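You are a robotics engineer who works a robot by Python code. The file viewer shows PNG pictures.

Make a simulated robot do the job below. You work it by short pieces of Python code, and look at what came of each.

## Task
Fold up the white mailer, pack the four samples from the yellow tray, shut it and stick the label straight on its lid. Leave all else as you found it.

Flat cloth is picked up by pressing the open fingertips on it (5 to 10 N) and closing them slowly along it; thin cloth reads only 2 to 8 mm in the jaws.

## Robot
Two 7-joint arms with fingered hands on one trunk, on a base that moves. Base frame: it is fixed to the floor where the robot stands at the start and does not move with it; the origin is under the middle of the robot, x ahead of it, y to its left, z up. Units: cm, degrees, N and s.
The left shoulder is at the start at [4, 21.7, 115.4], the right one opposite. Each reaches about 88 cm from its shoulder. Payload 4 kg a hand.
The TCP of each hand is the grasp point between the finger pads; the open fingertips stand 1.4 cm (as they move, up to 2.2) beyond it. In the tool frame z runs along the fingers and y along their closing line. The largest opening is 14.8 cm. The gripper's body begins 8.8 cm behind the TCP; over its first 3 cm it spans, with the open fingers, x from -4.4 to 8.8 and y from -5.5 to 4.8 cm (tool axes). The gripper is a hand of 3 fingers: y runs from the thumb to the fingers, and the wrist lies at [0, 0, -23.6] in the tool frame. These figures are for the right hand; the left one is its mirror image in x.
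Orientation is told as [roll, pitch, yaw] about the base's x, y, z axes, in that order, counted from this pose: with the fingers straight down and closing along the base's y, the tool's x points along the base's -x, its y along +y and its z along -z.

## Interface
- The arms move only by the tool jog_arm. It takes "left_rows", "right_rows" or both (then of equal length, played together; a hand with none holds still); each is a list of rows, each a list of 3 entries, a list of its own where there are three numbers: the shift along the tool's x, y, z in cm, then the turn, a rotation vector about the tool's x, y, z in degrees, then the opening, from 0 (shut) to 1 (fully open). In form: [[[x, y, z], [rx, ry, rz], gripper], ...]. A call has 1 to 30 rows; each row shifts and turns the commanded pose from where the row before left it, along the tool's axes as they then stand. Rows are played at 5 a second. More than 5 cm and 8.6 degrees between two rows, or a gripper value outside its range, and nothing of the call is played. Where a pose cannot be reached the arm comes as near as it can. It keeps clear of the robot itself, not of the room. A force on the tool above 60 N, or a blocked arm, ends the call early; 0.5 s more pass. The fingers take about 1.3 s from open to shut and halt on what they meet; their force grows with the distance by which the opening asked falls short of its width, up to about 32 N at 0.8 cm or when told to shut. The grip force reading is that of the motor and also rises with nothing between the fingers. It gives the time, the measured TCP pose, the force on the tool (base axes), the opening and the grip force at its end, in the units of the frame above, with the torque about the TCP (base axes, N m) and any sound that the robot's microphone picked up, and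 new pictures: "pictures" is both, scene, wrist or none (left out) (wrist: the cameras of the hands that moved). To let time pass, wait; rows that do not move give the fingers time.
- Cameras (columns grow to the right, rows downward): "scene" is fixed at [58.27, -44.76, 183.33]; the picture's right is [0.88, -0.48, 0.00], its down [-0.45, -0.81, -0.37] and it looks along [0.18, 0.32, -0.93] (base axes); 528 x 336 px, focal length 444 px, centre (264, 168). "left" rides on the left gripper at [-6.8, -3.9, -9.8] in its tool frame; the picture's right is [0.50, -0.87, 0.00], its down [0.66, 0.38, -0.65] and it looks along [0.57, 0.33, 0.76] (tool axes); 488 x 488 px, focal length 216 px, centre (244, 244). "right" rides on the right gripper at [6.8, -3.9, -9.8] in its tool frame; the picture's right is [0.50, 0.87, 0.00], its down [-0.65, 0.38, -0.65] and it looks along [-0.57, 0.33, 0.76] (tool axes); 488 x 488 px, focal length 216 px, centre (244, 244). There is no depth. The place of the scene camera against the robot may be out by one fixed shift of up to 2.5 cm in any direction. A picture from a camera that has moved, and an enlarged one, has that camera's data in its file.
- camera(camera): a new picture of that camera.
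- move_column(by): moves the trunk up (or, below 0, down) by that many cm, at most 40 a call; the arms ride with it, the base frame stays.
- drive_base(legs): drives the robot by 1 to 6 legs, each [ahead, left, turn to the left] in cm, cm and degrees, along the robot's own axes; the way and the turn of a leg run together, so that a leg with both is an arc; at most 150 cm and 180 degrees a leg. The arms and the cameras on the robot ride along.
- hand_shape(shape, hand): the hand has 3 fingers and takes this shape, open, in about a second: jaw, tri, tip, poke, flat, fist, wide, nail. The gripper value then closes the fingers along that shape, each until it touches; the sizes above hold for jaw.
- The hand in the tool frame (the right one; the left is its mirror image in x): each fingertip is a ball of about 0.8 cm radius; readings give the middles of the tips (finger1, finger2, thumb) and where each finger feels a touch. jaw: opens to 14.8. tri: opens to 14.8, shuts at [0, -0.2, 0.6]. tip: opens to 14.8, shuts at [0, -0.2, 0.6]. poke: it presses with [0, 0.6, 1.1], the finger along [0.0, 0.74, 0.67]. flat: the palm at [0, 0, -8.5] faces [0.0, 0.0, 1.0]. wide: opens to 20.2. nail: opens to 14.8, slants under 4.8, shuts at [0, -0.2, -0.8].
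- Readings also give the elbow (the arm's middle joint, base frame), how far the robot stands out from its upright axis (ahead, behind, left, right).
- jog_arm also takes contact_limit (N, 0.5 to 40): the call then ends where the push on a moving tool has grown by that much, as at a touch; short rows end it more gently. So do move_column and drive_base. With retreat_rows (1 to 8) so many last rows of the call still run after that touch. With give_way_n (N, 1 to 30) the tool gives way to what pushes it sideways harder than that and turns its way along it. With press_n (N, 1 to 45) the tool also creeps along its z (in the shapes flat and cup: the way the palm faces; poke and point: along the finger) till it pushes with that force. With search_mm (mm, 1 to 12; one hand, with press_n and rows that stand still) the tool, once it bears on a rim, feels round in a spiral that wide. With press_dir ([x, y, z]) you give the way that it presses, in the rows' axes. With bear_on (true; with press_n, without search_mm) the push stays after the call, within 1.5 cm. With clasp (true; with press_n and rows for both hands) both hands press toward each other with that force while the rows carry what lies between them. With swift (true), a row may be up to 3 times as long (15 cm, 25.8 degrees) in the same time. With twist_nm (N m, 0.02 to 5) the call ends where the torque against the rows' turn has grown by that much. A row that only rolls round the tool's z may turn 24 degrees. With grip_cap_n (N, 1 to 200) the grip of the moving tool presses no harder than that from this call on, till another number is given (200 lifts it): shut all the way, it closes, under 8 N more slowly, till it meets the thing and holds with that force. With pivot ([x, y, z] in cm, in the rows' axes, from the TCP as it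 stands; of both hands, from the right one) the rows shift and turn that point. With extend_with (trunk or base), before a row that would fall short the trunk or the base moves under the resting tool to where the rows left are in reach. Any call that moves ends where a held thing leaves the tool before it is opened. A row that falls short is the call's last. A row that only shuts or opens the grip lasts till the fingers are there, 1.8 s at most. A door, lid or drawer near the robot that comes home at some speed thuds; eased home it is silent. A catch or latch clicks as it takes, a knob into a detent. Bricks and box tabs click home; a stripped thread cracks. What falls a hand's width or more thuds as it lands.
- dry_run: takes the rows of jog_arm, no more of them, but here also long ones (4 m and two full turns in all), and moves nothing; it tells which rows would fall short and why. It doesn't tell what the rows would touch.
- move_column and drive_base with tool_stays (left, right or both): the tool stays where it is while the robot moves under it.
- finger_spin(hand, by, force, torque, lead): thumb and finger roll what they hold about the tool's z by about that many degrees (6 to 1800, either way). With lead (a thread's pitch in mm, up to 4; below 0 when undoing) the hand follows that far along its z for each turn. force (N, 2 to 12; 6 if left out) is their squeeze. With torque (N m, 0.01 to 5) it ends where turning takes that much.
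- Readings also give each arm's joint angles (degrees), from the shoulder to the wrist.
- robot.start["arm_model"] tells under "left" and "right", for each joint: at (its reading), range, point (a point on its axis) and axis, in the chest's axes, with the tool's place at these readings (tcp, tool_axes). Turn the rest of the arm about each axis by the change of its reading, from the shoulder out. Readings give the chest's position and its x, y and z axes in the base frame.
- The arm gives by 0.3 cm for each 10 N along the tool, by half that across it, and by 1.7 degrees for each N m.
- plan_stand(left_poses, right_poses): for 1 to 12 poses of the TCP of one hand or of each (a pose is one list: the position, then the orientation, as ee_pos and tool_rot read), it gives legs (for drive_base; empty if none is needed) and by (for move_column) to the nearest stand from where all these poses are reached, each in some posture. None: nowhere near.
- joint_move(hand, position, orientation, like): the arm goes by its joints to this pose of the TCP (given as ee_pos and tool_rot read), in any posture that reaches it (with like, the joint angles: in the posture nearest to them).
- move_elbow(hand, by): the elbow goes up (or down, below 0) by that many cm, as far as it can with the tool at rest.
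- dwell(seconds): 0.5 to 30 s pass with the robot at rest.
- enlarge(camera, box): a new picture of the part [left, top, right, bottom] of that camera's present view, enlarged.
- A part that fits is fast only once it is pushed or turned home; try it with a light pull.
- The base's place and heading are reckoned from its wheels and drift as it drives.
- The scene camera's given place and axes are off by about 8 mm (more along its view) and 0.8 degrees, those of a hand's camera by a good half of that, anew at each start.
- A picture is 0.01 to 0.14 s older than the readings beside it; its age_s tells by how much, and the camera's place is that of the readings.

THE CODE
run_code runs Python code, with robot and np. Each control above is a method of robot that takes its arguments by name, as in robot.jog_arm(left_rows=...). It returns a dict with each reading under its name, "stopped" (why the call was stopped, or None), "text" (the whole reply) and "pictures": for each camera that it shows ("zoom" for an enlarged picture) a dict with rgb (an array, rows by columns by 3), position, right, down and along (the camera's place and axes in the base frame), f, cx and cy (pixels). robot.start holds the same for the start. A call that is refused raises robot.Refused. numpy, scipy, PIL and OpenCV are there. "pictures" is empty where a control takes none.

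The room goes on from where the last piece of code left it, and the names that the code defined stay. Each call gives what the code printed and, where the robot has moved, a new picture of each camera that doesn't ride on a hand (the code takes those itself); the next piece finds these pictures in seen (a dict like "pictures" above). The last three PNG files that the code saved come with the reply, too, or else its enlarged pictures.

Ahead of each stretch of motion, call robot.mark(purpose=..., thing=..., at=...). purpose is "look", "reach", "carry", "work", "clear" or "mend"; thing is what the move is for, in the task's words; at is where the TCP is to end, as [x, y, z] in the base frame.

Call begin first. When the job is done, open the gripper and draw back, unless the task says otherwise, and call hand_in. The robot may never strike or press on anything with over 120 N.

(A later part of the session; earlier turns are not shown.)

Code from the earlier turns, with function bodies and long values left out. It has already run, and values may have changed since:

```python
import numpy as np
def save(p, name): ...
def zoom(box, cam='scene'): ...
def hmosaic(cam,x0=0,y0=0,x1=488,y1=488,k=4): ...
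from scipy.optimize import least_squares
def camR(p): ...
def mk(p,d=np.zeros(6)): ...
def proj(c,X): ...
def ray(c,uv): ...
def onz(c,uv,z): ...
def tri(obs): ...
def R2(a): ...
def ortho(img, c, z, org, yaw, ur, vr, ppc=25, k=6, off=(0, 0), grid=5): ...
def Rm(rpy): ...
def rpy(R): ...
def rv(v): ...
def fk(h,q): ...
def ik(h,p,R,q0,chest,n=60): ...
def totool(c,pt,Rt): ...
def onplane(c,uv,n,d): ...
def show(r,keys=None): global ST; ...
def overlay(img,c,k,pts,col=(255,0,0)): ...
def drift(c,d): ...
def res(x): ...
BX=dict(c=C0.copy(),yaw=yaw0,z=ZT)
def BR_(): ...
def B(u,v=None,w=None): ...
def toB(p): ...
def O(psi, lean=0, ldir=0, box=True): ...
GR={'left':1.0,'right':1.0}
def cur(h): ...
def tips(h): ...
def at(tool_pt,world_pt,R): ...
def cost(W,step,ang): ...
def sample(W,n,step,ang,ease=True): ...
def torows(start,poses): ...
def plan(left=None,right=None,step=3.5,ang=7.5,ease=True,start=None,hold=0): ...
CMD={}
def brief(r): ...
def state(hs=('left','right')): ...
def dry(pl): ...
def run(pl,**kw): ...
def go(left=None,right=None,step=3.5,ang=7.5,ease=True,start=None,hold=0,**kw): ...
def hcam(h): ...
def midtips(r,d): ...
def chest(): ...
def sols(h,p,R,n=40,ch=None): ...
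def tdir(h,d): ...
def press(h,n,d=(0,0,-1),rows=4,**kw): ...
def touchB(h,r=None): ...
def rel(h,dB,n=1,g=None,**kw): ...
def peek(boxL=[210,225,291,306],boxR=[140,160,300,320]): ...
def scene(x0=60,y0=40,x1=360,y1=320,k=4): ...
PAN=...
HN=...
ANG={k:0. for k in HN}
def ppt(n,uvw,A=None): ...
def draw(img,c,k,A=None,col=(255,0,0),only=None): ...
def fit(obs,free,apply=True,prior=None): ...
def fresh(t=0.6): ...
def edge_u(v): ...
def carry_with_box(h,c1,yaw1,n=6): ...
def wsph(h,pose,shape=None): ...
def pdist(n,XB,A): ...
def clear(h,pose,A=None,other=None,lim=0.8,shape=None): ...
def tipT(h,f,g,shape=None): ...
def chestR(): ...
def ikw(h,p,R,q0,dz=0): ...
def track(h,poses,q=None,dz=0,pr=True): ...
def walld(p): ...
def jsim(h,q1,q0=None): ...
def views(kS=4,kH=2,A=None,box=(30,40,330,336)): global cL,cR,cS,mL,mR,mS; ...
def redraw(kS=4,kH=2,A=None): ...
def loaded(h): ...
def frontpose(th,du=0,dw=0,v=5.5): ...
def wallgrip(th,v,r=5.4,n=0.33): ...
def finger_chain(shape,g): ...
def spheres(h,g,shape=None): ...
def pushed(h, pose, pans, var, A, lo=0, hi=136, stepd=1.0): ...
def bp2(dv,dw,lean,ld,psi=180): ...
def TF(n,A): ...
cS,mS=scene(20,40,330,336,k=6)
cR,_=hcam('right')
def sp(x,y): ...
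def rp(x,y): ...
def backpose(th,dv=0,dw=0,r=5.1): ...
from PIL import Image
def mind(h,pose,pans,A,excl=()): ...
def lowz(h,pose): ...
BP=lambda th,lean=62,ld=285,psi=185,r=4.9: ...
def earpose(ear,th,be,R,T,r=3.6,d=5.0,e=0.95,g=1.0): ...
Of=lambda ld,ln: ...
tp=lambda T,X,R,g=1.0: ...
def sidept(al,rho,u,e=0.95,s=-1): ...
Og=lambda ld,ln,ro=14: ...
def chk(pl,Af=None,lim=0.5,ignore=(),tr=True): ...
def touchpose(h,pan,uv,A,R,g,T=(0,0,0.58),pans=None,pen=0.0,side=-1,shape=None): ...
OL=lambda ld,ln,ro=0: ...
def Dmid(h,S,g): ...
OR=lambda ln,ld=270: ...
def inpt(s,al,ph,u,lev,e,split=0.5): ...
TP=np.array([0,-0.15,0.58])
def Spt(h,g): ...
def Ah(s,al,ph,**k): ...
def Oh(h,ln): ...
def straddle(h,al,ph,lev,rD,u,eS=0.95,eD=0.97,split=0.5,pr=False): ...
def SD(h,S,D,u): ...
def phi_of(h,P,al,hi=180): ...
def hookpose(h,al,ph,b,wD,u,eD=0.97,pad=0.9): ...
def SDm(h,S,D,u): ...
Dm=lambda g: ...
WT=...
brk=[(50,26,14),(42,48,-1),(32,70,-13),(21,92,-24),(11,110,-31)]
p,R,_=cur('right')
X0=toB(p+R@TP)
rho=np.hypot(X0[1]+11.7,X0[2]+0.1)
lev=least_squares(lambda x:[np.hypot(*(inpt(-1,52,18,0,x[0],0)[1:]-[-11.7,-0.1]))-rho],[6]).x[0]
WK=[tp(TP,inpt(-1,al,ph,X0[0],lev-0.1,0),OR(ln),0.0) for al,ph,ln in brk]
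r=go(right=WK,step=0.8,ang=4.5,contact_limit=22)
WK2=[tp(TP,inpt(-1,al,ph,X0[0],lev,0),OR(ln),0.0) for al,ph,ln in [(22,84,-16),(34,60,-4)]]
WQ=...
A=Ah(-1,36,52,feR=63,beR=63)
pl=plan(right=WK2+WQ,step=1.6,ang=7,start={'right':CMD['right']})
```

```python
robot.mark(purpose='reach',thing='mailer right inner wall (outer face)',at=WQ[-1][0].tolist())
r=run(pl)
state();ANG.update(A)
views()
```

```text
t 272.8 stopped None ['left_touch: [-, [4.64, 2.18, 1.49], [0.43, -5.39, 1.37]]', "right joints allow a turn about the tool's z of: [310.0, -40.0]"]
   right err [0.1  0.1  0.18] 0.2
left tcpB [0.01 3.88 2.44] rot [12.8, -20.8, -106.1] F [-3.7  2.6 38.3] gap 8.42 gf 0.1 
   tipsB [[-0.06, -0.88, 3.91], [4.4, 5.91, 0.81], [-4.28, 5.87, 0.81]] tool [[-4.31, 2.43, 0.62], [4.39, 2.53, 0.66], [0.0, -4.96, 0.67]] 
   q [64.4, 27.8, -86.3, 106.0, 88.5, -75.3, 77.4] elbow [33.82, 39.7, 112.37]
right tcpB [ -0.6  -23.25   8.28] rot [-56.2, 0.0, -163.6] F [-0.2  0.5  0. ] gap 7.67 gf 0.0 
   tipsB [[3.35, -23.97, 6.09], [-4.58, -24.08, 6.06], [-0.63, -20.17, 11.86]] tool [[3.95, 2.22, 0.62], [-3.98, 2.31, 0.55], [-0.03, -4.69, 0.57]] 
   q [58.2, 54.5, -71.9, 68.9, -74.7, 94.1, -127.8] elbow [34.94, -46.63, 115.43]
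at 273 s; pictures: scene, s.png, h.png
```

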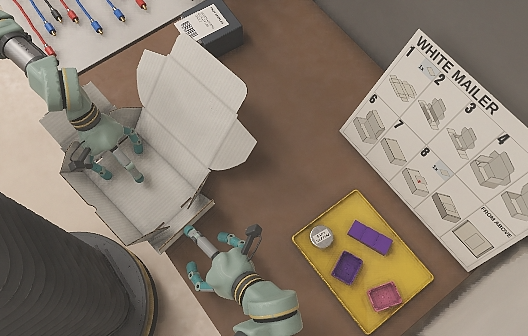

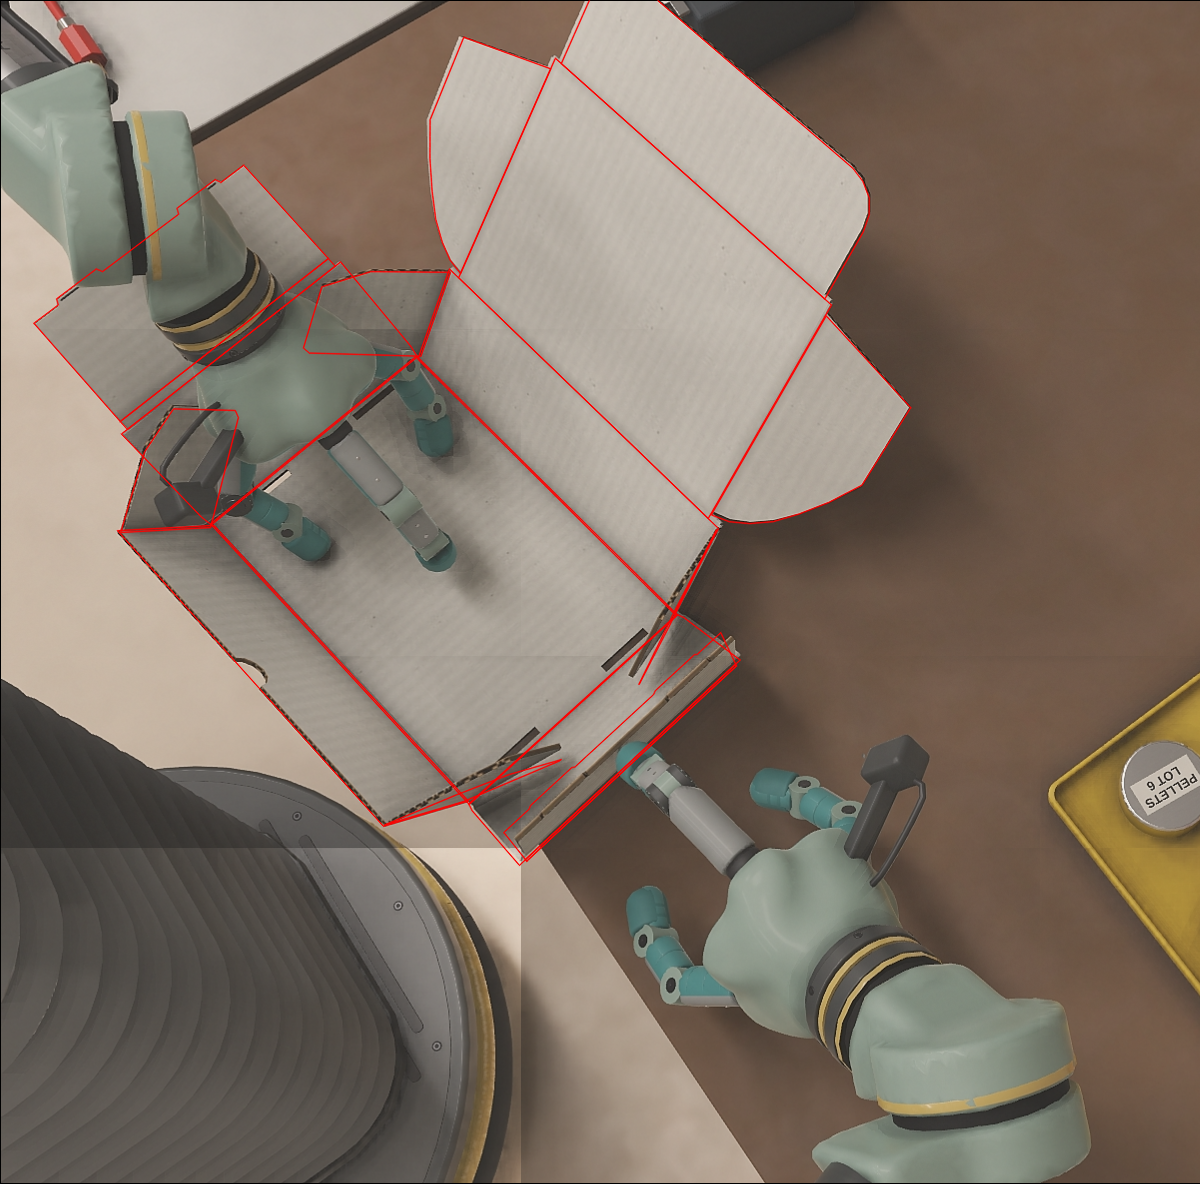

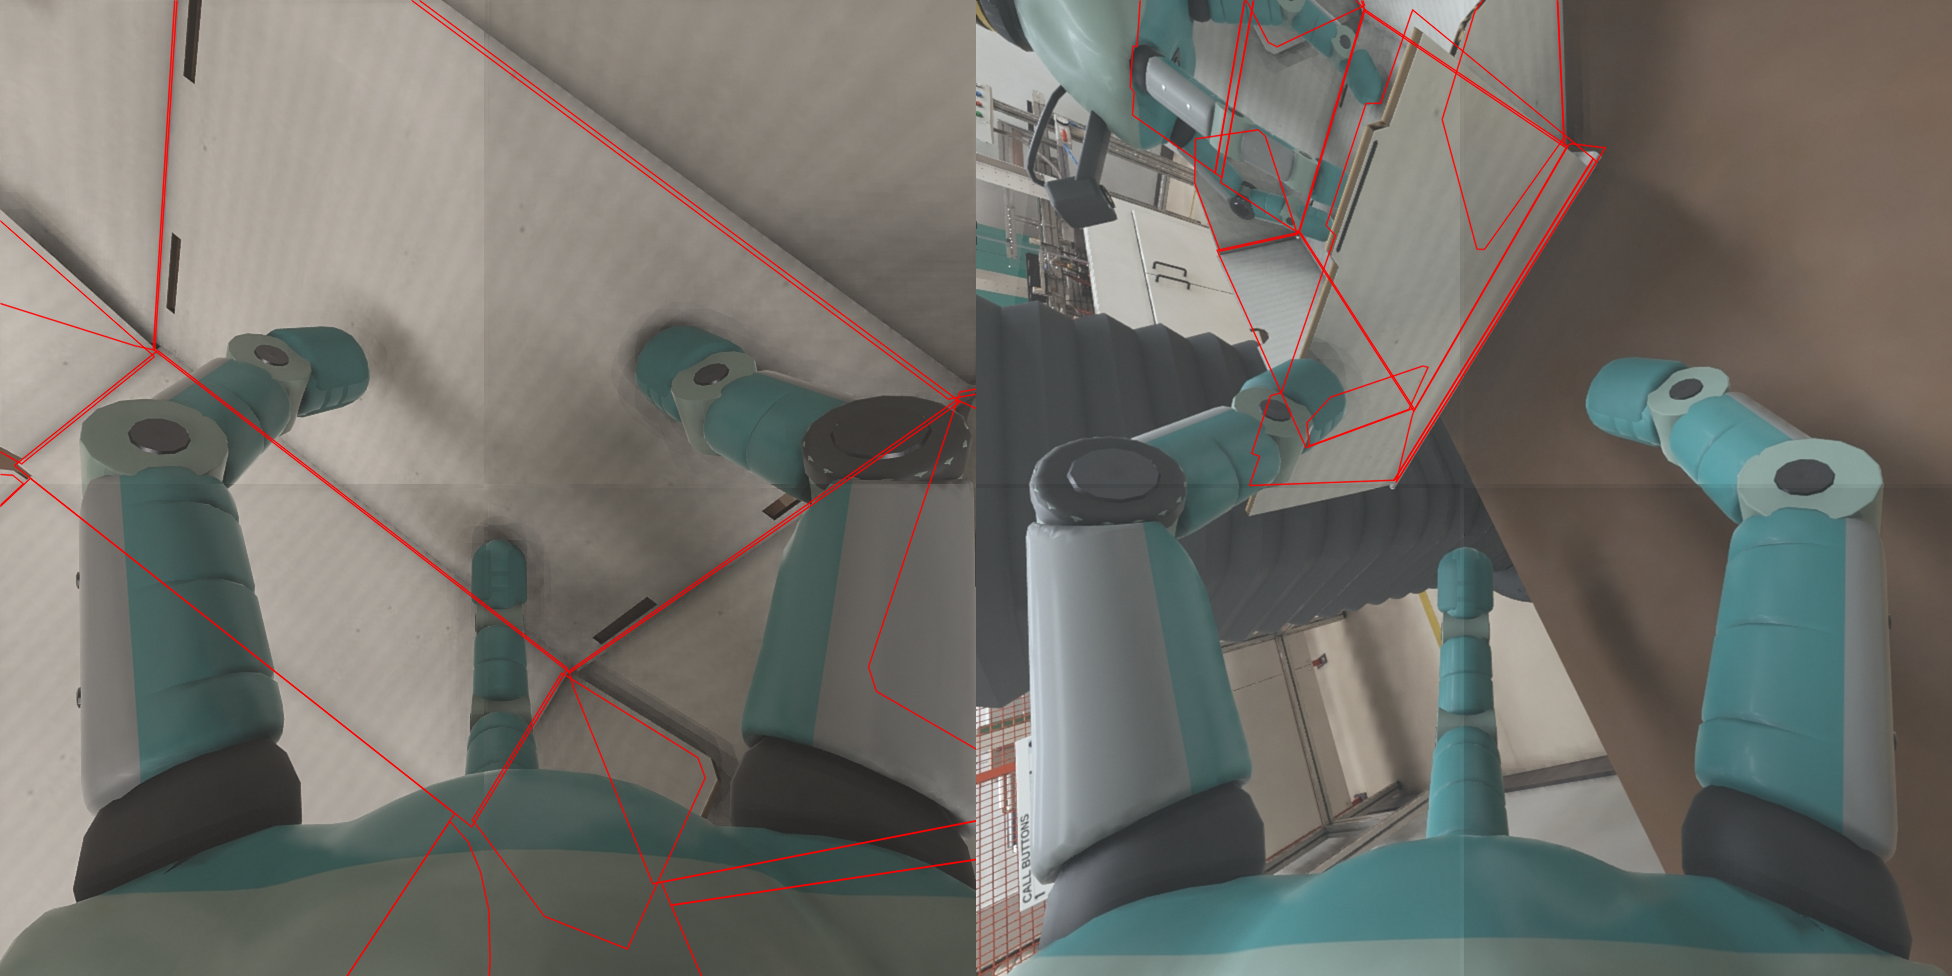

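```python
print(ANG); print(BX); print(GR); print(PAN)
views()
```

```text
{'front': np.float64(57.887913533358734), 'back': np.float64(52.2828729579708), 'lid': -5.5, 'tuck': 0.0, 'feL': 69, 'beL': 68, 'outL': 46, 'topL': 0.5, 'inL': 0.5, 'wingL': 0.0, 'feR': 63, 'beR': 63, 'outR': 36, 'topR': 26.0, 'inR': 26.0, 'wingR': np.float64(-26.315592296989767), 'tilt': 0, 'roll': 0, 'dz': 0}
{'c': array([49.69876701,  1.07588725]), 'yaw': np.float64(16.386315762761235), 'z': np.float64(86.33548127929846)}
{'left': 0.57, 'right': 0.52}
{'base': [(-7.65, -11.7), (-7.65, 11.7), (7.65, 11.7), (7.65, -11.7)], 'front': [(-7.65, -11.5), (-7.65, 11.5), (-14.64, 11.5), (-14.64, -11.5)], 'back': [(7.65, -11.5), (7.65, 11.5), (14.64, 11.5), (14.64, -11.5)], 'lid': [(14.64, -10.67), (14.64, 10.67), (29.57, 10.67), (29.57, -10.67)], 'tuck': [(29.57, -10.18), (29.57, 10.18), (33.8, 10.18), (34.7, 10.0), (35.4, 9.55), (35.85, 8.8), (36.03, 8.0), (36.03, -8.0), (35.85, -8.8), (35.4, -9.55), (34.7, -10.0), (33.8, -10.18)], 'feL': [(-7.95, 11.5), (-7.95, 18.2), (-8.32, 18.62), (-12.88, 18.62), (-14.16, 16.14), (-14.45, 11.5)], 'beL': [(7.95, 11.5), (7.95, 18.2), (8.32, 18.62), (12.88, 18.62), (14.16, 16.14), (14.45, 11.5)], 'outL': [(-7.65, 11.7), (-7.75, 12.4), (-7.75, 18.87), (7.75, 18.87), (7.75, 12.4), (7.65, 11.7)], 'topL': [(-7.35, 18.87), (-7.33, 19.45), (7.33, 19.45), (7.35, 18.87)], 'inL': [(-7.33, 19.45), (-7.03, 26.33), (-5.45, 26.33), (-5.3, 26.63), (-2.7, 26.63), (-2.55, 26.33), (2.55, 26.33), (2.7, 26.63), (5.3, 26.63), (5.45, 26.33), (7.03, 26.33), (7.33, 19.45)], 'wingL': [(14.95, 10.67), (15.12, 11.7), (15.65, 12.7), (16.5, 13.75), (17.75, 14.75), (19.3, 15.78), (21.24, 16.8), (26.73, 16.8), (28.9, 10.67)], 'feR': [(-7.95, -11.5), (-7.95, -18.2), (-8.32, -18.62), (-12.88, -18.62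), (-14.16, -16.14), (-14.45, -11.5)], 'beR': [(7.95, -11.5), (7.95, -18.2), (8.32, -18.62), (12.88, -18.62), (14.16, -16.14), (14.45, -11.5)], 'outR': [(-7.65, -11.7), (-7.75, -12.4), (-7.75, -18.87), (7.75, -18.87), (7.75, -12.4), (7.65, -11.7)], 'topR': [(-7.35, -18.87), (-7.33, -19.45), (7.33, -19.45), (7.35, -18.87)], 'inR': [(-7.33, -19.45), (-7.03, -26.33), (-5.45, -26.33), (-5.3, -26.63), (-2.7, -26.63), (-2.55, -26.33), (2.55, -26.33), (2.7, -26.63), (5.3, -26.63), (5.45, -26.33), (7.03, -26.33), (7.33, -19.45)], 'wingR': [(14.95, -10.67), (15.12, -11.7), (15.65, -12.7), (16.5, -13.75), (17.75, -14.75), (19.3, -15.78), (21.24, -16.8), (26.73, -16.8), (28.9, -10.67)]}
at 273 s; pictures: s.png, h.png
```

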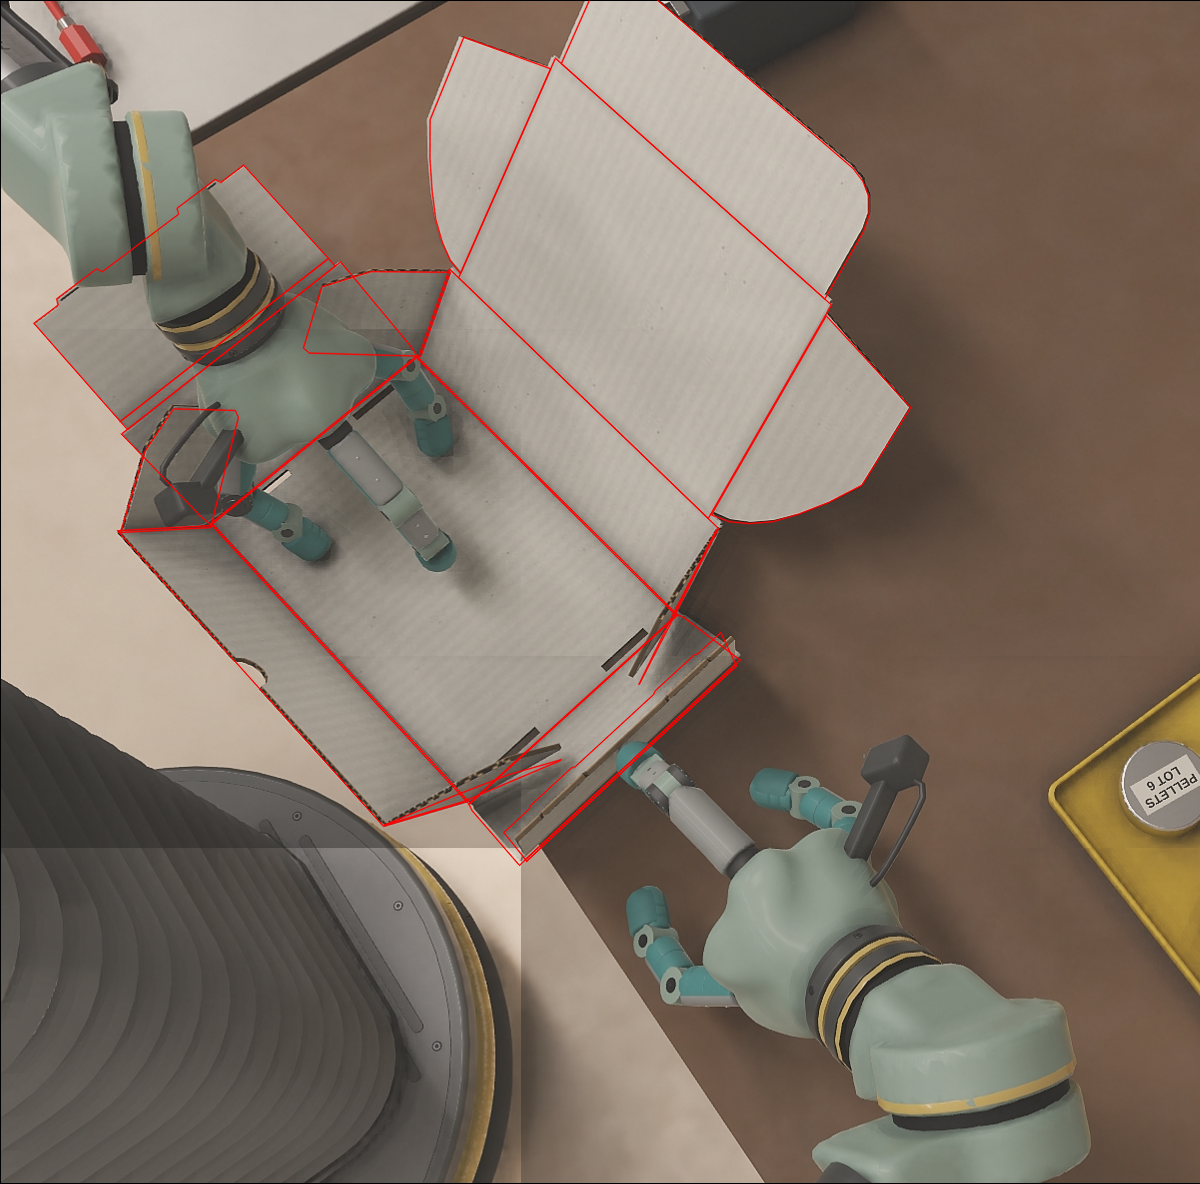

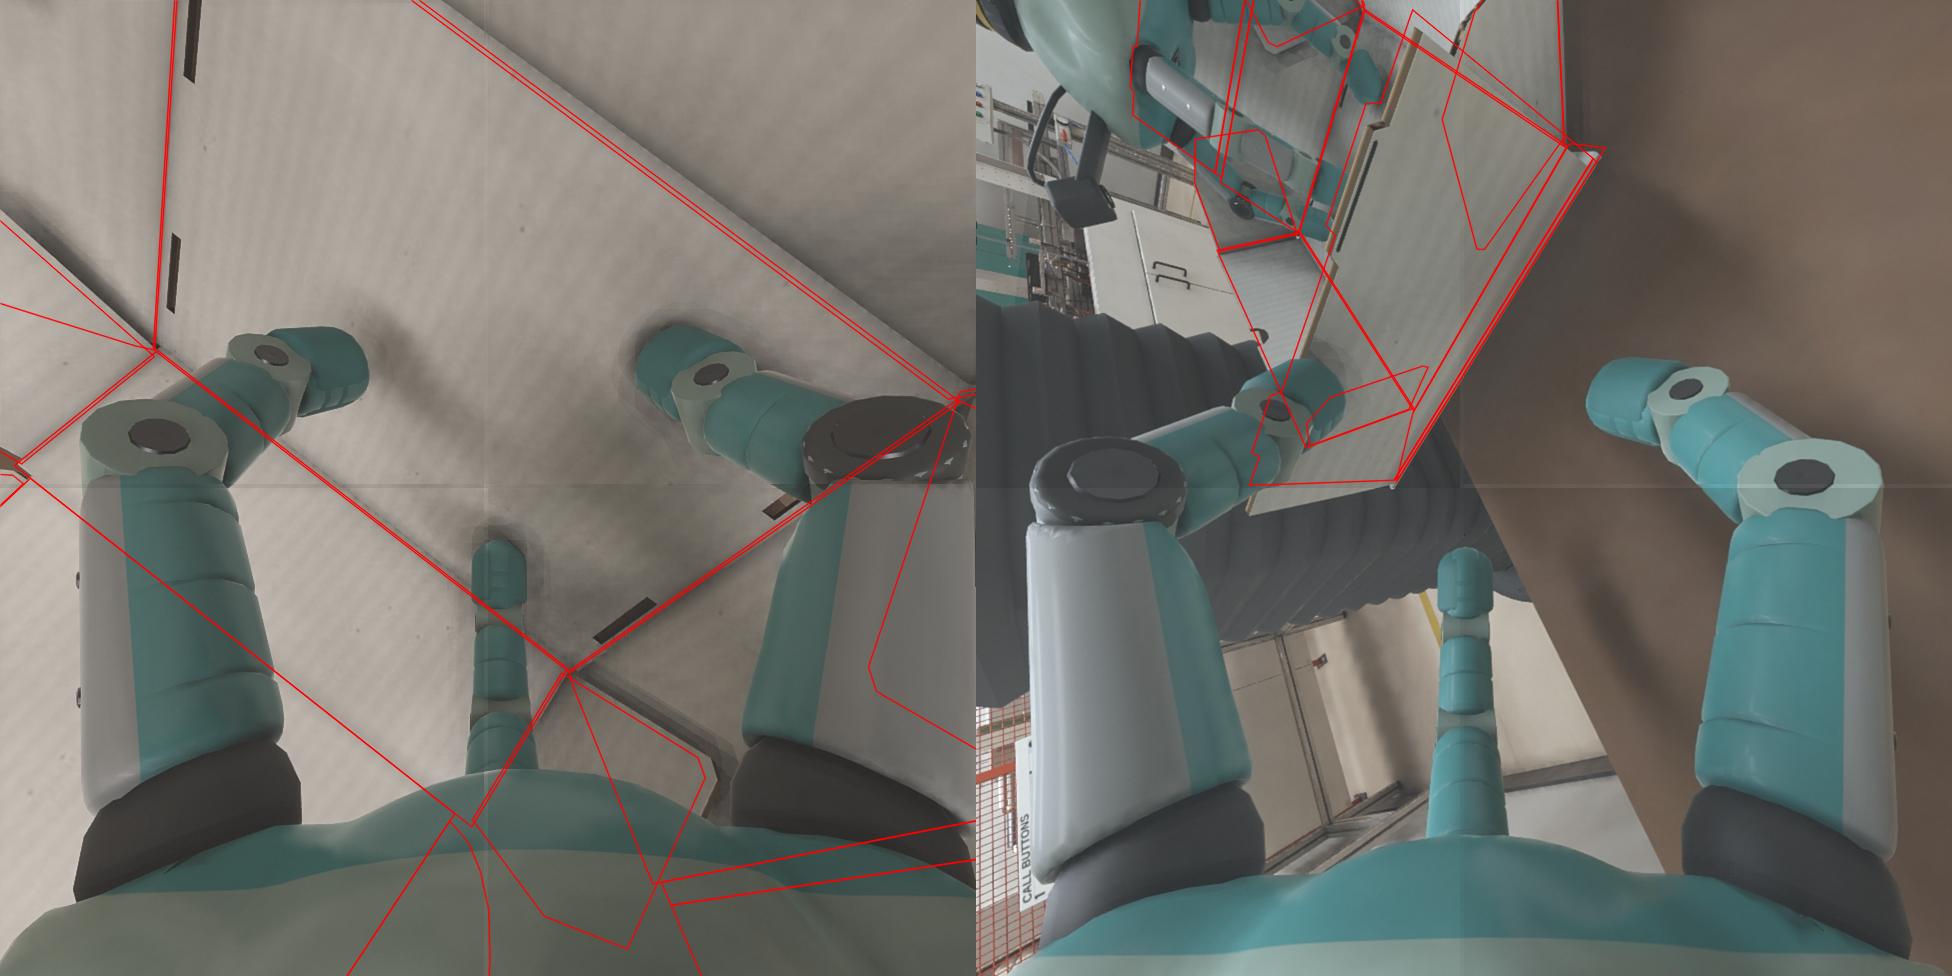

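```python
print(HN)
state()
```

```text
{'front': ('base', (-7.65, 0), (0, 1)), 'back': ('base', (7.65, 0), (0, -1)), 'lid': ('back', (14.64, 0), (0, -1)), 'tuck': ('lid', (29.57, 0), (0, -1)), 'feL': ('front', (0, 11.5), (1, 0)), 'beL': ('back', (0, 11.5), (1, 0)), 'outL': ('base', (0, 11.7), (1, 0)), 'topL': ('outL', (0, 18.87), (1, 0)), 'inL': ('topL', (0, 19.45), (1, 0)), 'wingL': ('lid', (0, 10.67), (1, 0)), 'feR': ('front', (0, -11.5), (-1, 0)), 'beR': ('back', (0, -11.5), (-1, 0)), 'outR': ('base', (0, -11.7), (-1, 0)), 'topR': ('outR', (0, -18.87), (-1, 0)), 'inR': ('topR', (0, -19.45), (-1, 0)), 'wingR': ('lid', (0, -10.67), (-1, 0))}
left tcpB [0.01 3.88 2.44] rot [12.8, -20.8, -106.1] F [-3.7  2.6 38.3] gap 8.42 gf 0.1 
   tipsB [[-0.06, -0.88, 3.91], [4.4, 5.91, 0.81], [-4.28, 5.87, 0.81]] tool [[-4.31, 2.43, 0.62], [4.39, 2.53, 0.66], [0.0, -4.96, 0.67]] 
   q [64.4, 27.8, -86.3, 106.0, 88.5, -75.3, 77.4] elbow [33.82, 39.7, 112.37]
right tcpB [ -0.6  -23.25   8.28] rot [-56.2, 0.0, -163.6] F [-0.2  0.5  0. ] gap 7.67 gf 0.0 
   tipsB [[3.35, -23.97, 6.09], [-4.58, -24.08, 6.06], [-0.63, -20.17, 11.86]] tool [[3.95, 2.22, 0.62], [-3.98, 2.31, 0.55], [-0.03, -4.69, 0.57]] 
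   q [58.2, 54.5, -71.9, 68.9, -74.7, 94.1, -127.8] elbow [34.94, -46.63, 115.43]
at 273 s; pictures: none, as the robot has not moved
```

```python
ANG.update(outR=37,topR=22.5,inR=22.5,feR=68,beR=68)
def pushp(al,ph,lev,ln,g,u=-0.8,e=0.95):
    return tp(Spt('right',g),inpt(-1,al,ph,u,lev,e),OR(ln),g)
for al,ph,lev,ln,g,e in [(37,45,5.9,56,.54,1.5),(37,45,5.9,56,.55,.95),(50,58,5.8,56,.6,.95),(65,66,5.6,54,.66,.95),(76,74,5.3,50,.7,.95)]:
    P=pushp(al,ph,lev,ln,g,e=e);A=Ah(-1,al,ph)
    print(al,ph,'D',toB(P[0]+P[1]@Dmid('right','th',g)).round(1),'|',clear('right',P,A,cur('left'),lim=0.7))
for al,ph,lev,rD in [(76,74,5.3,4.2),(82,82,5.2,4.0),(83,95,5.0,3.8),(84,110,5,3.6),(85,125,5,3.4),(86,150,4.8,3),(88,170,4.6,2.5)]:
    P=straddle('right',al,ph,lev,rD,-0.8,pr=True);A=Ah(-1,al,ph,front=75,back=72)
    print(al,ph,'|',clear('right',P,A,cur('left'),lim=0.7))
```

```text
37 45 D [ -0.8 -23.9   3.9] | th2~inR 0.5o
37 45 D [ -0.8 -23.5   3.8] | th2~inR -0.0o
50 58 D [ -0.8 -20.1   4.7] | th2~inR -0.0o
65 66 D [ -0.8 -17.1   4.5] | th2~inR -0.0o
76 74 D [ -0.8 -15.4   3.7] | th2~inR -0.0o
S [-0.8 -9.6 10.6] D [ -0.8 -13.7   3.7] lean 59 g 0.60 76 74 | f22~feR -0.2o, f12~beR -0.9o, f22~outR -0.1o, th2~inR -0.1o
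S [-0.8 -8.2  9.7] D [ -0.8 -13.2   3.7] lean 50 g 0.59 82 82 | f22~feR -0.7o, f12~beR -0.9o, f22~outR -0.1o, th2~inR -0.1o
S [-0.8 -7.8  8.6] D [ -0.8 -13.1   3.6] lean 43 g 0.55 83 95 | f22~feR -0.8o, f12~beR -0.9i, f12~outR -0.1o, th2~inR -0.1o
S [-0.8 -7.5  7.3] D [ -0.8 -13.    3.4] lean 35 g 0.50 84 110 | f22~feR -1.0i, f12~beR -1.0o, f12~outR -0.1o, th2~inR -0.1o
S [-0.8 -7.5  6. ] D [ -0.8 -13.    3.2] lean 27 g 0.44 85 125 | f22~feR -0.9o, f12~beR -0.9o, f22~outR -0.1o, th2~inR -0.1o
S [-0.8 -8.5  4.3] D [ -0.8 -12.9   2.8] lean 18 g 0.31 86 150 | f22~feR -1.0i, f12~beR -0.9i, f22~outR -0.1o, th2~inR -0.1o
S [-0.8 -9.6  3.4] D [ -0.8 -12.8   2.4] lean 18 g 0.19 88 170 | f22~feR -1.0i, f11~beR -1.1i, f12~outR -0.1o, th2~inR -0.1o
at 273 s; pictures: none, as the robot has not moved
```

```python
W=[pushp(37,45,5.9,56,.54,e=1.3),pushp(50,58,5.8,56,.6),pushp(65,66,5.6,54,.66),pushp(76,74,5.3,52,.66)]
robot.mark(purpose='work',thing='right side wall of the mailer (roll the inner wall over)',at=W[-1][0].round(1).tolist())
r=go(right=W,step=1.3,ang=5,hold=2)
state();ANG.update(Ah(-1,76,74,feR=80,beR=80));views()
```

```text
rows 13 | every row is in reach
t 275.6 stopped None ['left_mean force: [-4.36, 1.28, 38.31]', 'left_touch: [-, [4.67, 2.24, 1.51], [0.53, -5.44, 1.38]]', 'right_mean force: [0.16, -0.67, 2.05]', 'right_touch: [-, -, [-0.03, -5.69, 1.24]]', "right joints allow a turn about the tool's z of: [280.0, -60.0]"]
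   right err [-0.02 -0.18 -0.08] 0.2
left tcpB [-0.1   3.81  2.59] rot [13.1, -20.7, -106.1] F [-4.2  1.6 37.3] gap 8.39 gf 0.1 
   tipsB [[-0.16, -0.96, 4.07], [4.3, 5.85, 0.98], [-4.38, 5.79, 0.93]] tool [[-4.31, 2.43, 0.62], [4.39, 2.53, 0.66], [0.0, -4.96, 0.67]] 
   q [64.2, 27.8, -86.3, 106.2, 87.8, -75.2, 77.9] elbow [33.62, 39.34, 112.73]
right tcpB [ -0.82 -13.72   6.38] rot [-52.0, 0.2, -163.5] F [-0.5 -0.6  2.7] gap 9.77 gf 0.1 
   tipsB [[4.09, -15.0, 3.81], [-5.76, -14.98, 3.76], [-0.82, -9.77, 10.55]] tool [[4.9, 2.83, 0.58], [-4.95, 2.83, 0.62], [0.03, -5.72, 0.55]] 
   q [55.3, 51.4, -71.3, 85.8, -79.3, 76.5, -105.3] elbow [35.49, -45.63, 113.66]
at 276 s; pictures: scene, s.png, h.png
```

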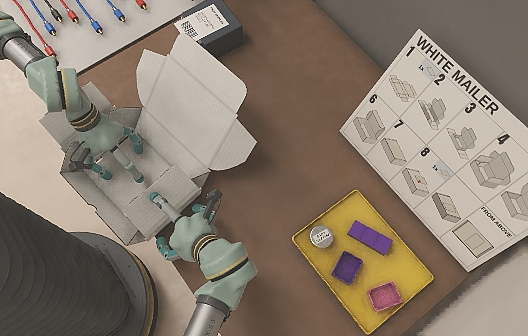

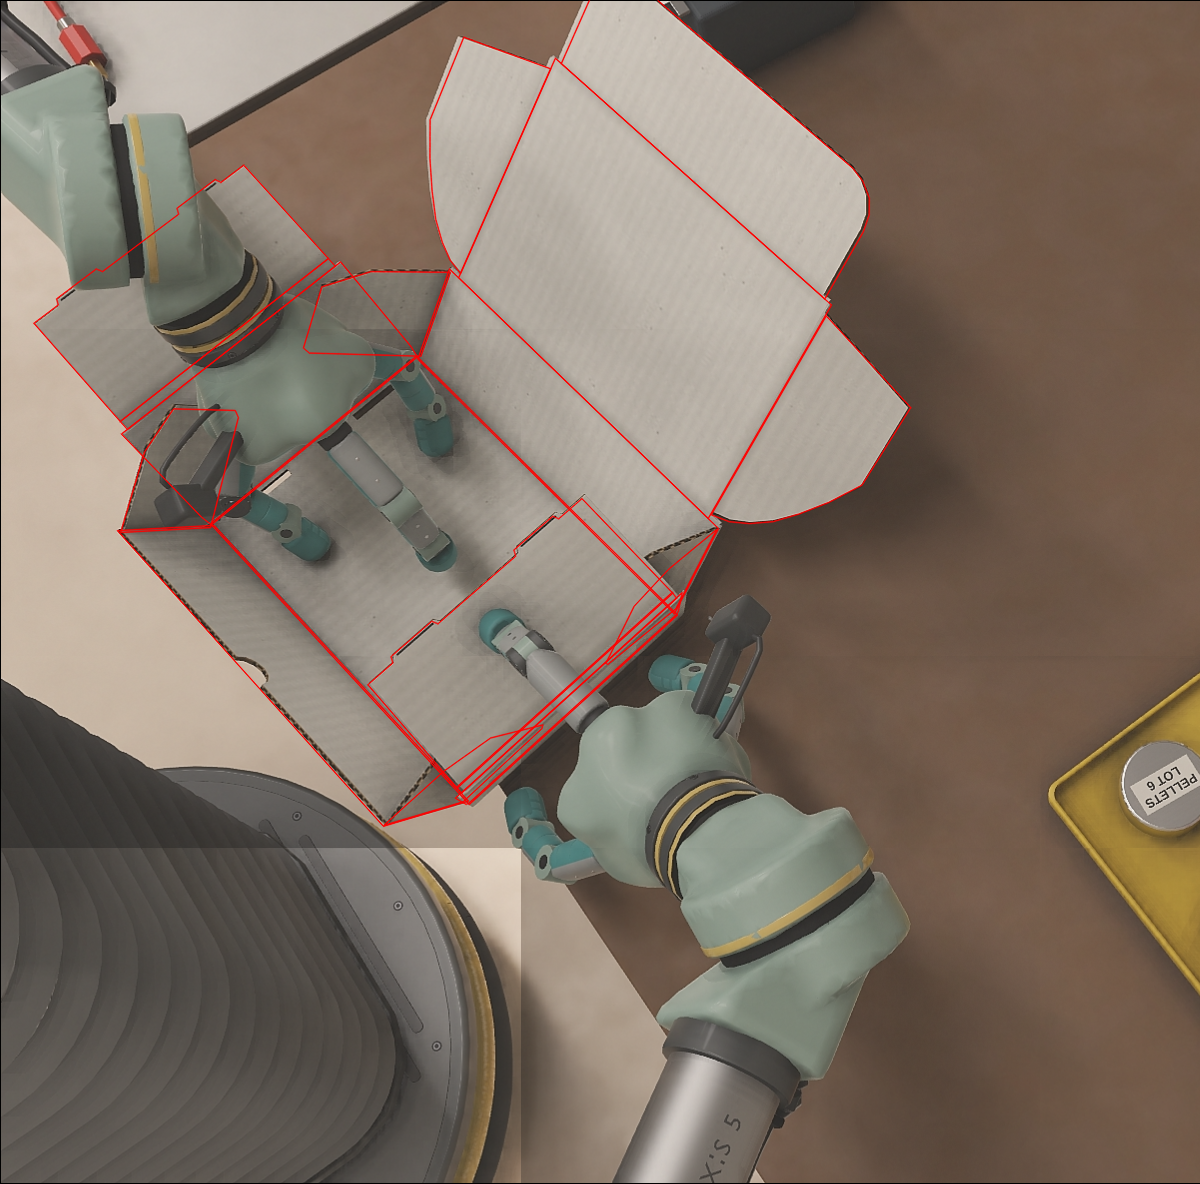

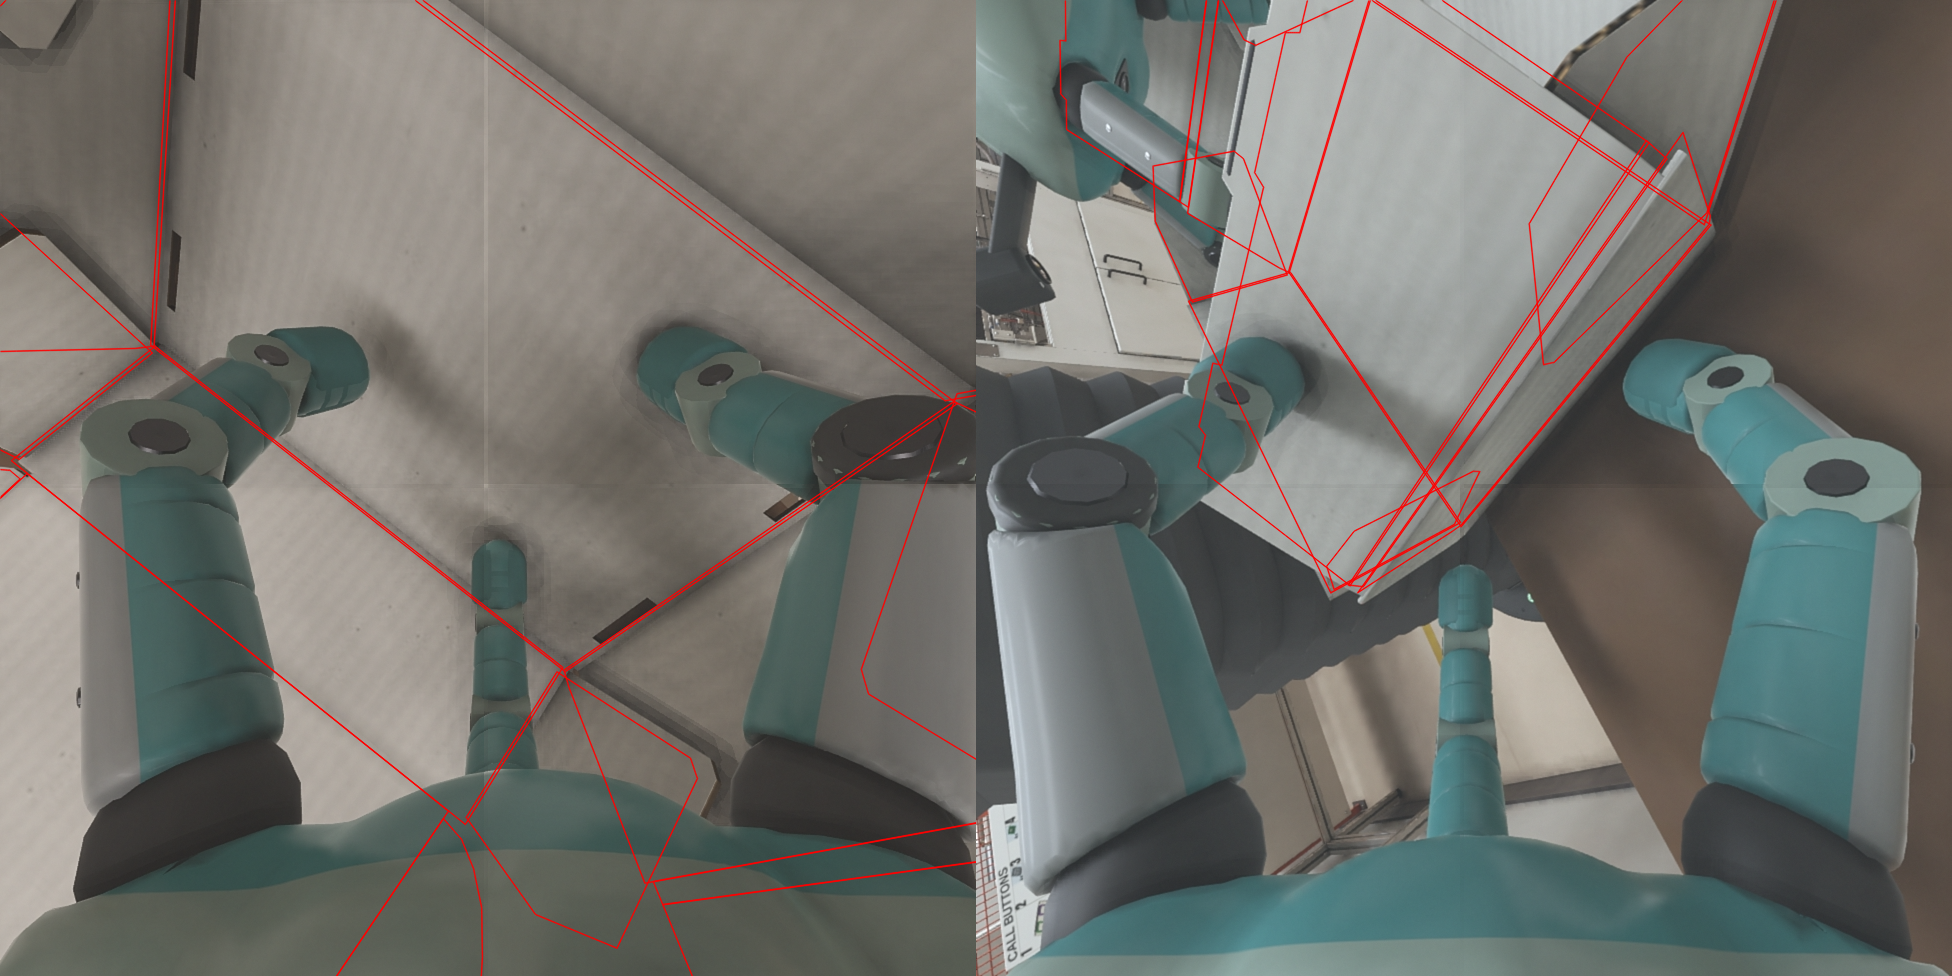

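```python
c2,m2=scene(110,150,230,270,k=8)
Image.fromarray(m2).save('a.png')
# ear top edge: find beta that puts the edge through the seen pixel
def edgefit(pan,a,b,cam,px,k,var,rng):
    best=[]
    for be in rng:
        A=dict(ANG,**{var:be});P=proj(cam,B(ppt(pan,np.array(a)+np.outer(np.linspace(0,1,60),np.array(b)-np.array(a)),A)))
        best.append(np.linalg.norm(P-np.array(px)/k,axis=1).min())
    i=int(np.argmin(best));return rng[i],round(best[i],2)
print(edgefit('beR',(14.45,-11.5),(14.16,-16.14),cS,(650,556),4,'beR',np.arange(60,135)))
print(edgefit('feR',(-14.45,-11.5),(-14.16,-16.14),cS,(432,768),4,'feR',np.arange(60,135)))
print(edgefit('beR',(14.16,-16.14),(12.88,-18.62),cR,(1552-976,84),2,'beR',np.arange(60,135)))
```

```text
(np.int64(95), np.float64(0.88))
(np.int64(88), np.float64(0.22))
(np.int64(93), np.float64(0.77))
at 276 s; pictures: a.png
```

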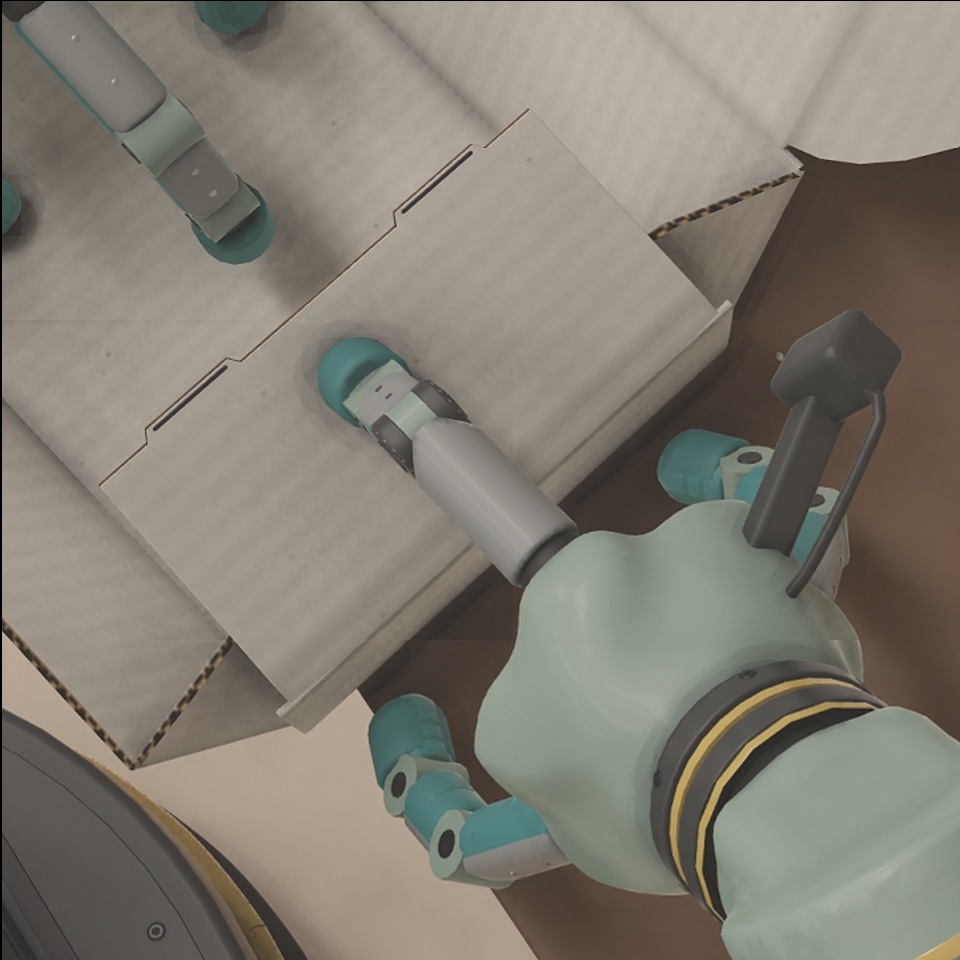

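```python
ANG.update(feR=88,beR=94)
W=[straddle('right',77,86,5.2,4.0,-0.8,eD=1.5,pr=True),straddle('right',78,100,5.1,3.8,-0.8,eD=1.1,pr=True)]
for P,(al,ph) in zip(W,[(77,86),(78,100)]):print(clear('right',P,Ah(-1,al,ph,front=70,back=68,feR=95,beR=95),cur('left'),lim=0.6))
robot.mark(purpose='work',thing='right side wall of the mailer (roll the inner wall over)',at=W[-1][0].round(1).tolist())
r=go(right=W,step=0.6,ang=3,hold=2)
state();ANG.update(Ah(-1,78,100));views()
```

```text
S [-0.8 -8.9  9.6] D [ -0.8 -14.1   3.5] lean 50 g 0.61 S [-0.8 -8.3  8.5] D [ -0.8 -13.6   3.4] lean 44 g 0.55 f12~outR 0.5o, th2~inR -0.1o
f22~outR 0.1o, th2~inR -0.1o
rows 8 | every row is in reach
t 278.0 stopped None ['left_mean force: [-3.2, 1.25, 37.52]', 'left_touch: [-, [4.66, 2.15, 1.39], [0.54, -5.37, 1.4]]', 'right_mean force: [0.05, -1.0, 4.17]', 'right_touch: [-, -, [-0.01, -4.75, 1.02]]', "right joints allow a turn about the tool's z of: [260.0, -70.0]"]
   right err [0.09 0.07 0.21] 0.4
left tcpB [-0.12  3.81  2.59] rot [12.8, -21.0, -106.2] F [-2.8  1.7 37.2] gap 8.39 gf 0.1 
   tipsB [[-0.19, -0.95, 4.08], [4.23, 5.92, 0.99], [-4.41, 5.81, 0.96]] tool [[-4.31, 2.43, 0.62], [4.42, 2.46, 0.58], [0.0, -4.96, 0.67]] 
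   q [64.3, 27.8, -86.2, 105.8, 88.6, -75.1, 77.1] elbow [33.78, 39.27, 112.65]
right tcpB [ -0.71 -12.16   5.71] rot [-44.2, -0.4, -163.6] F [0.3 0.3 5.2] gap 8.3 gf 0.0 
   tipsB [[3.49, -13.4, 3.5], [-4.91, -13.51, 3.66], [-0.72, -8.12, 8.73]] tool [[4.21, 2.41, 0.7], [-4.19, 2.42, 0.55], [-0.03, -5.0, 0.65]] 
   q [58.6, 50.2, -74.8, 91.4, -87.9, 73.4, -93.3] elbow [36.22, -44.96, 114.58]
at 278 s; pictures: scene, s.png, h.png
```

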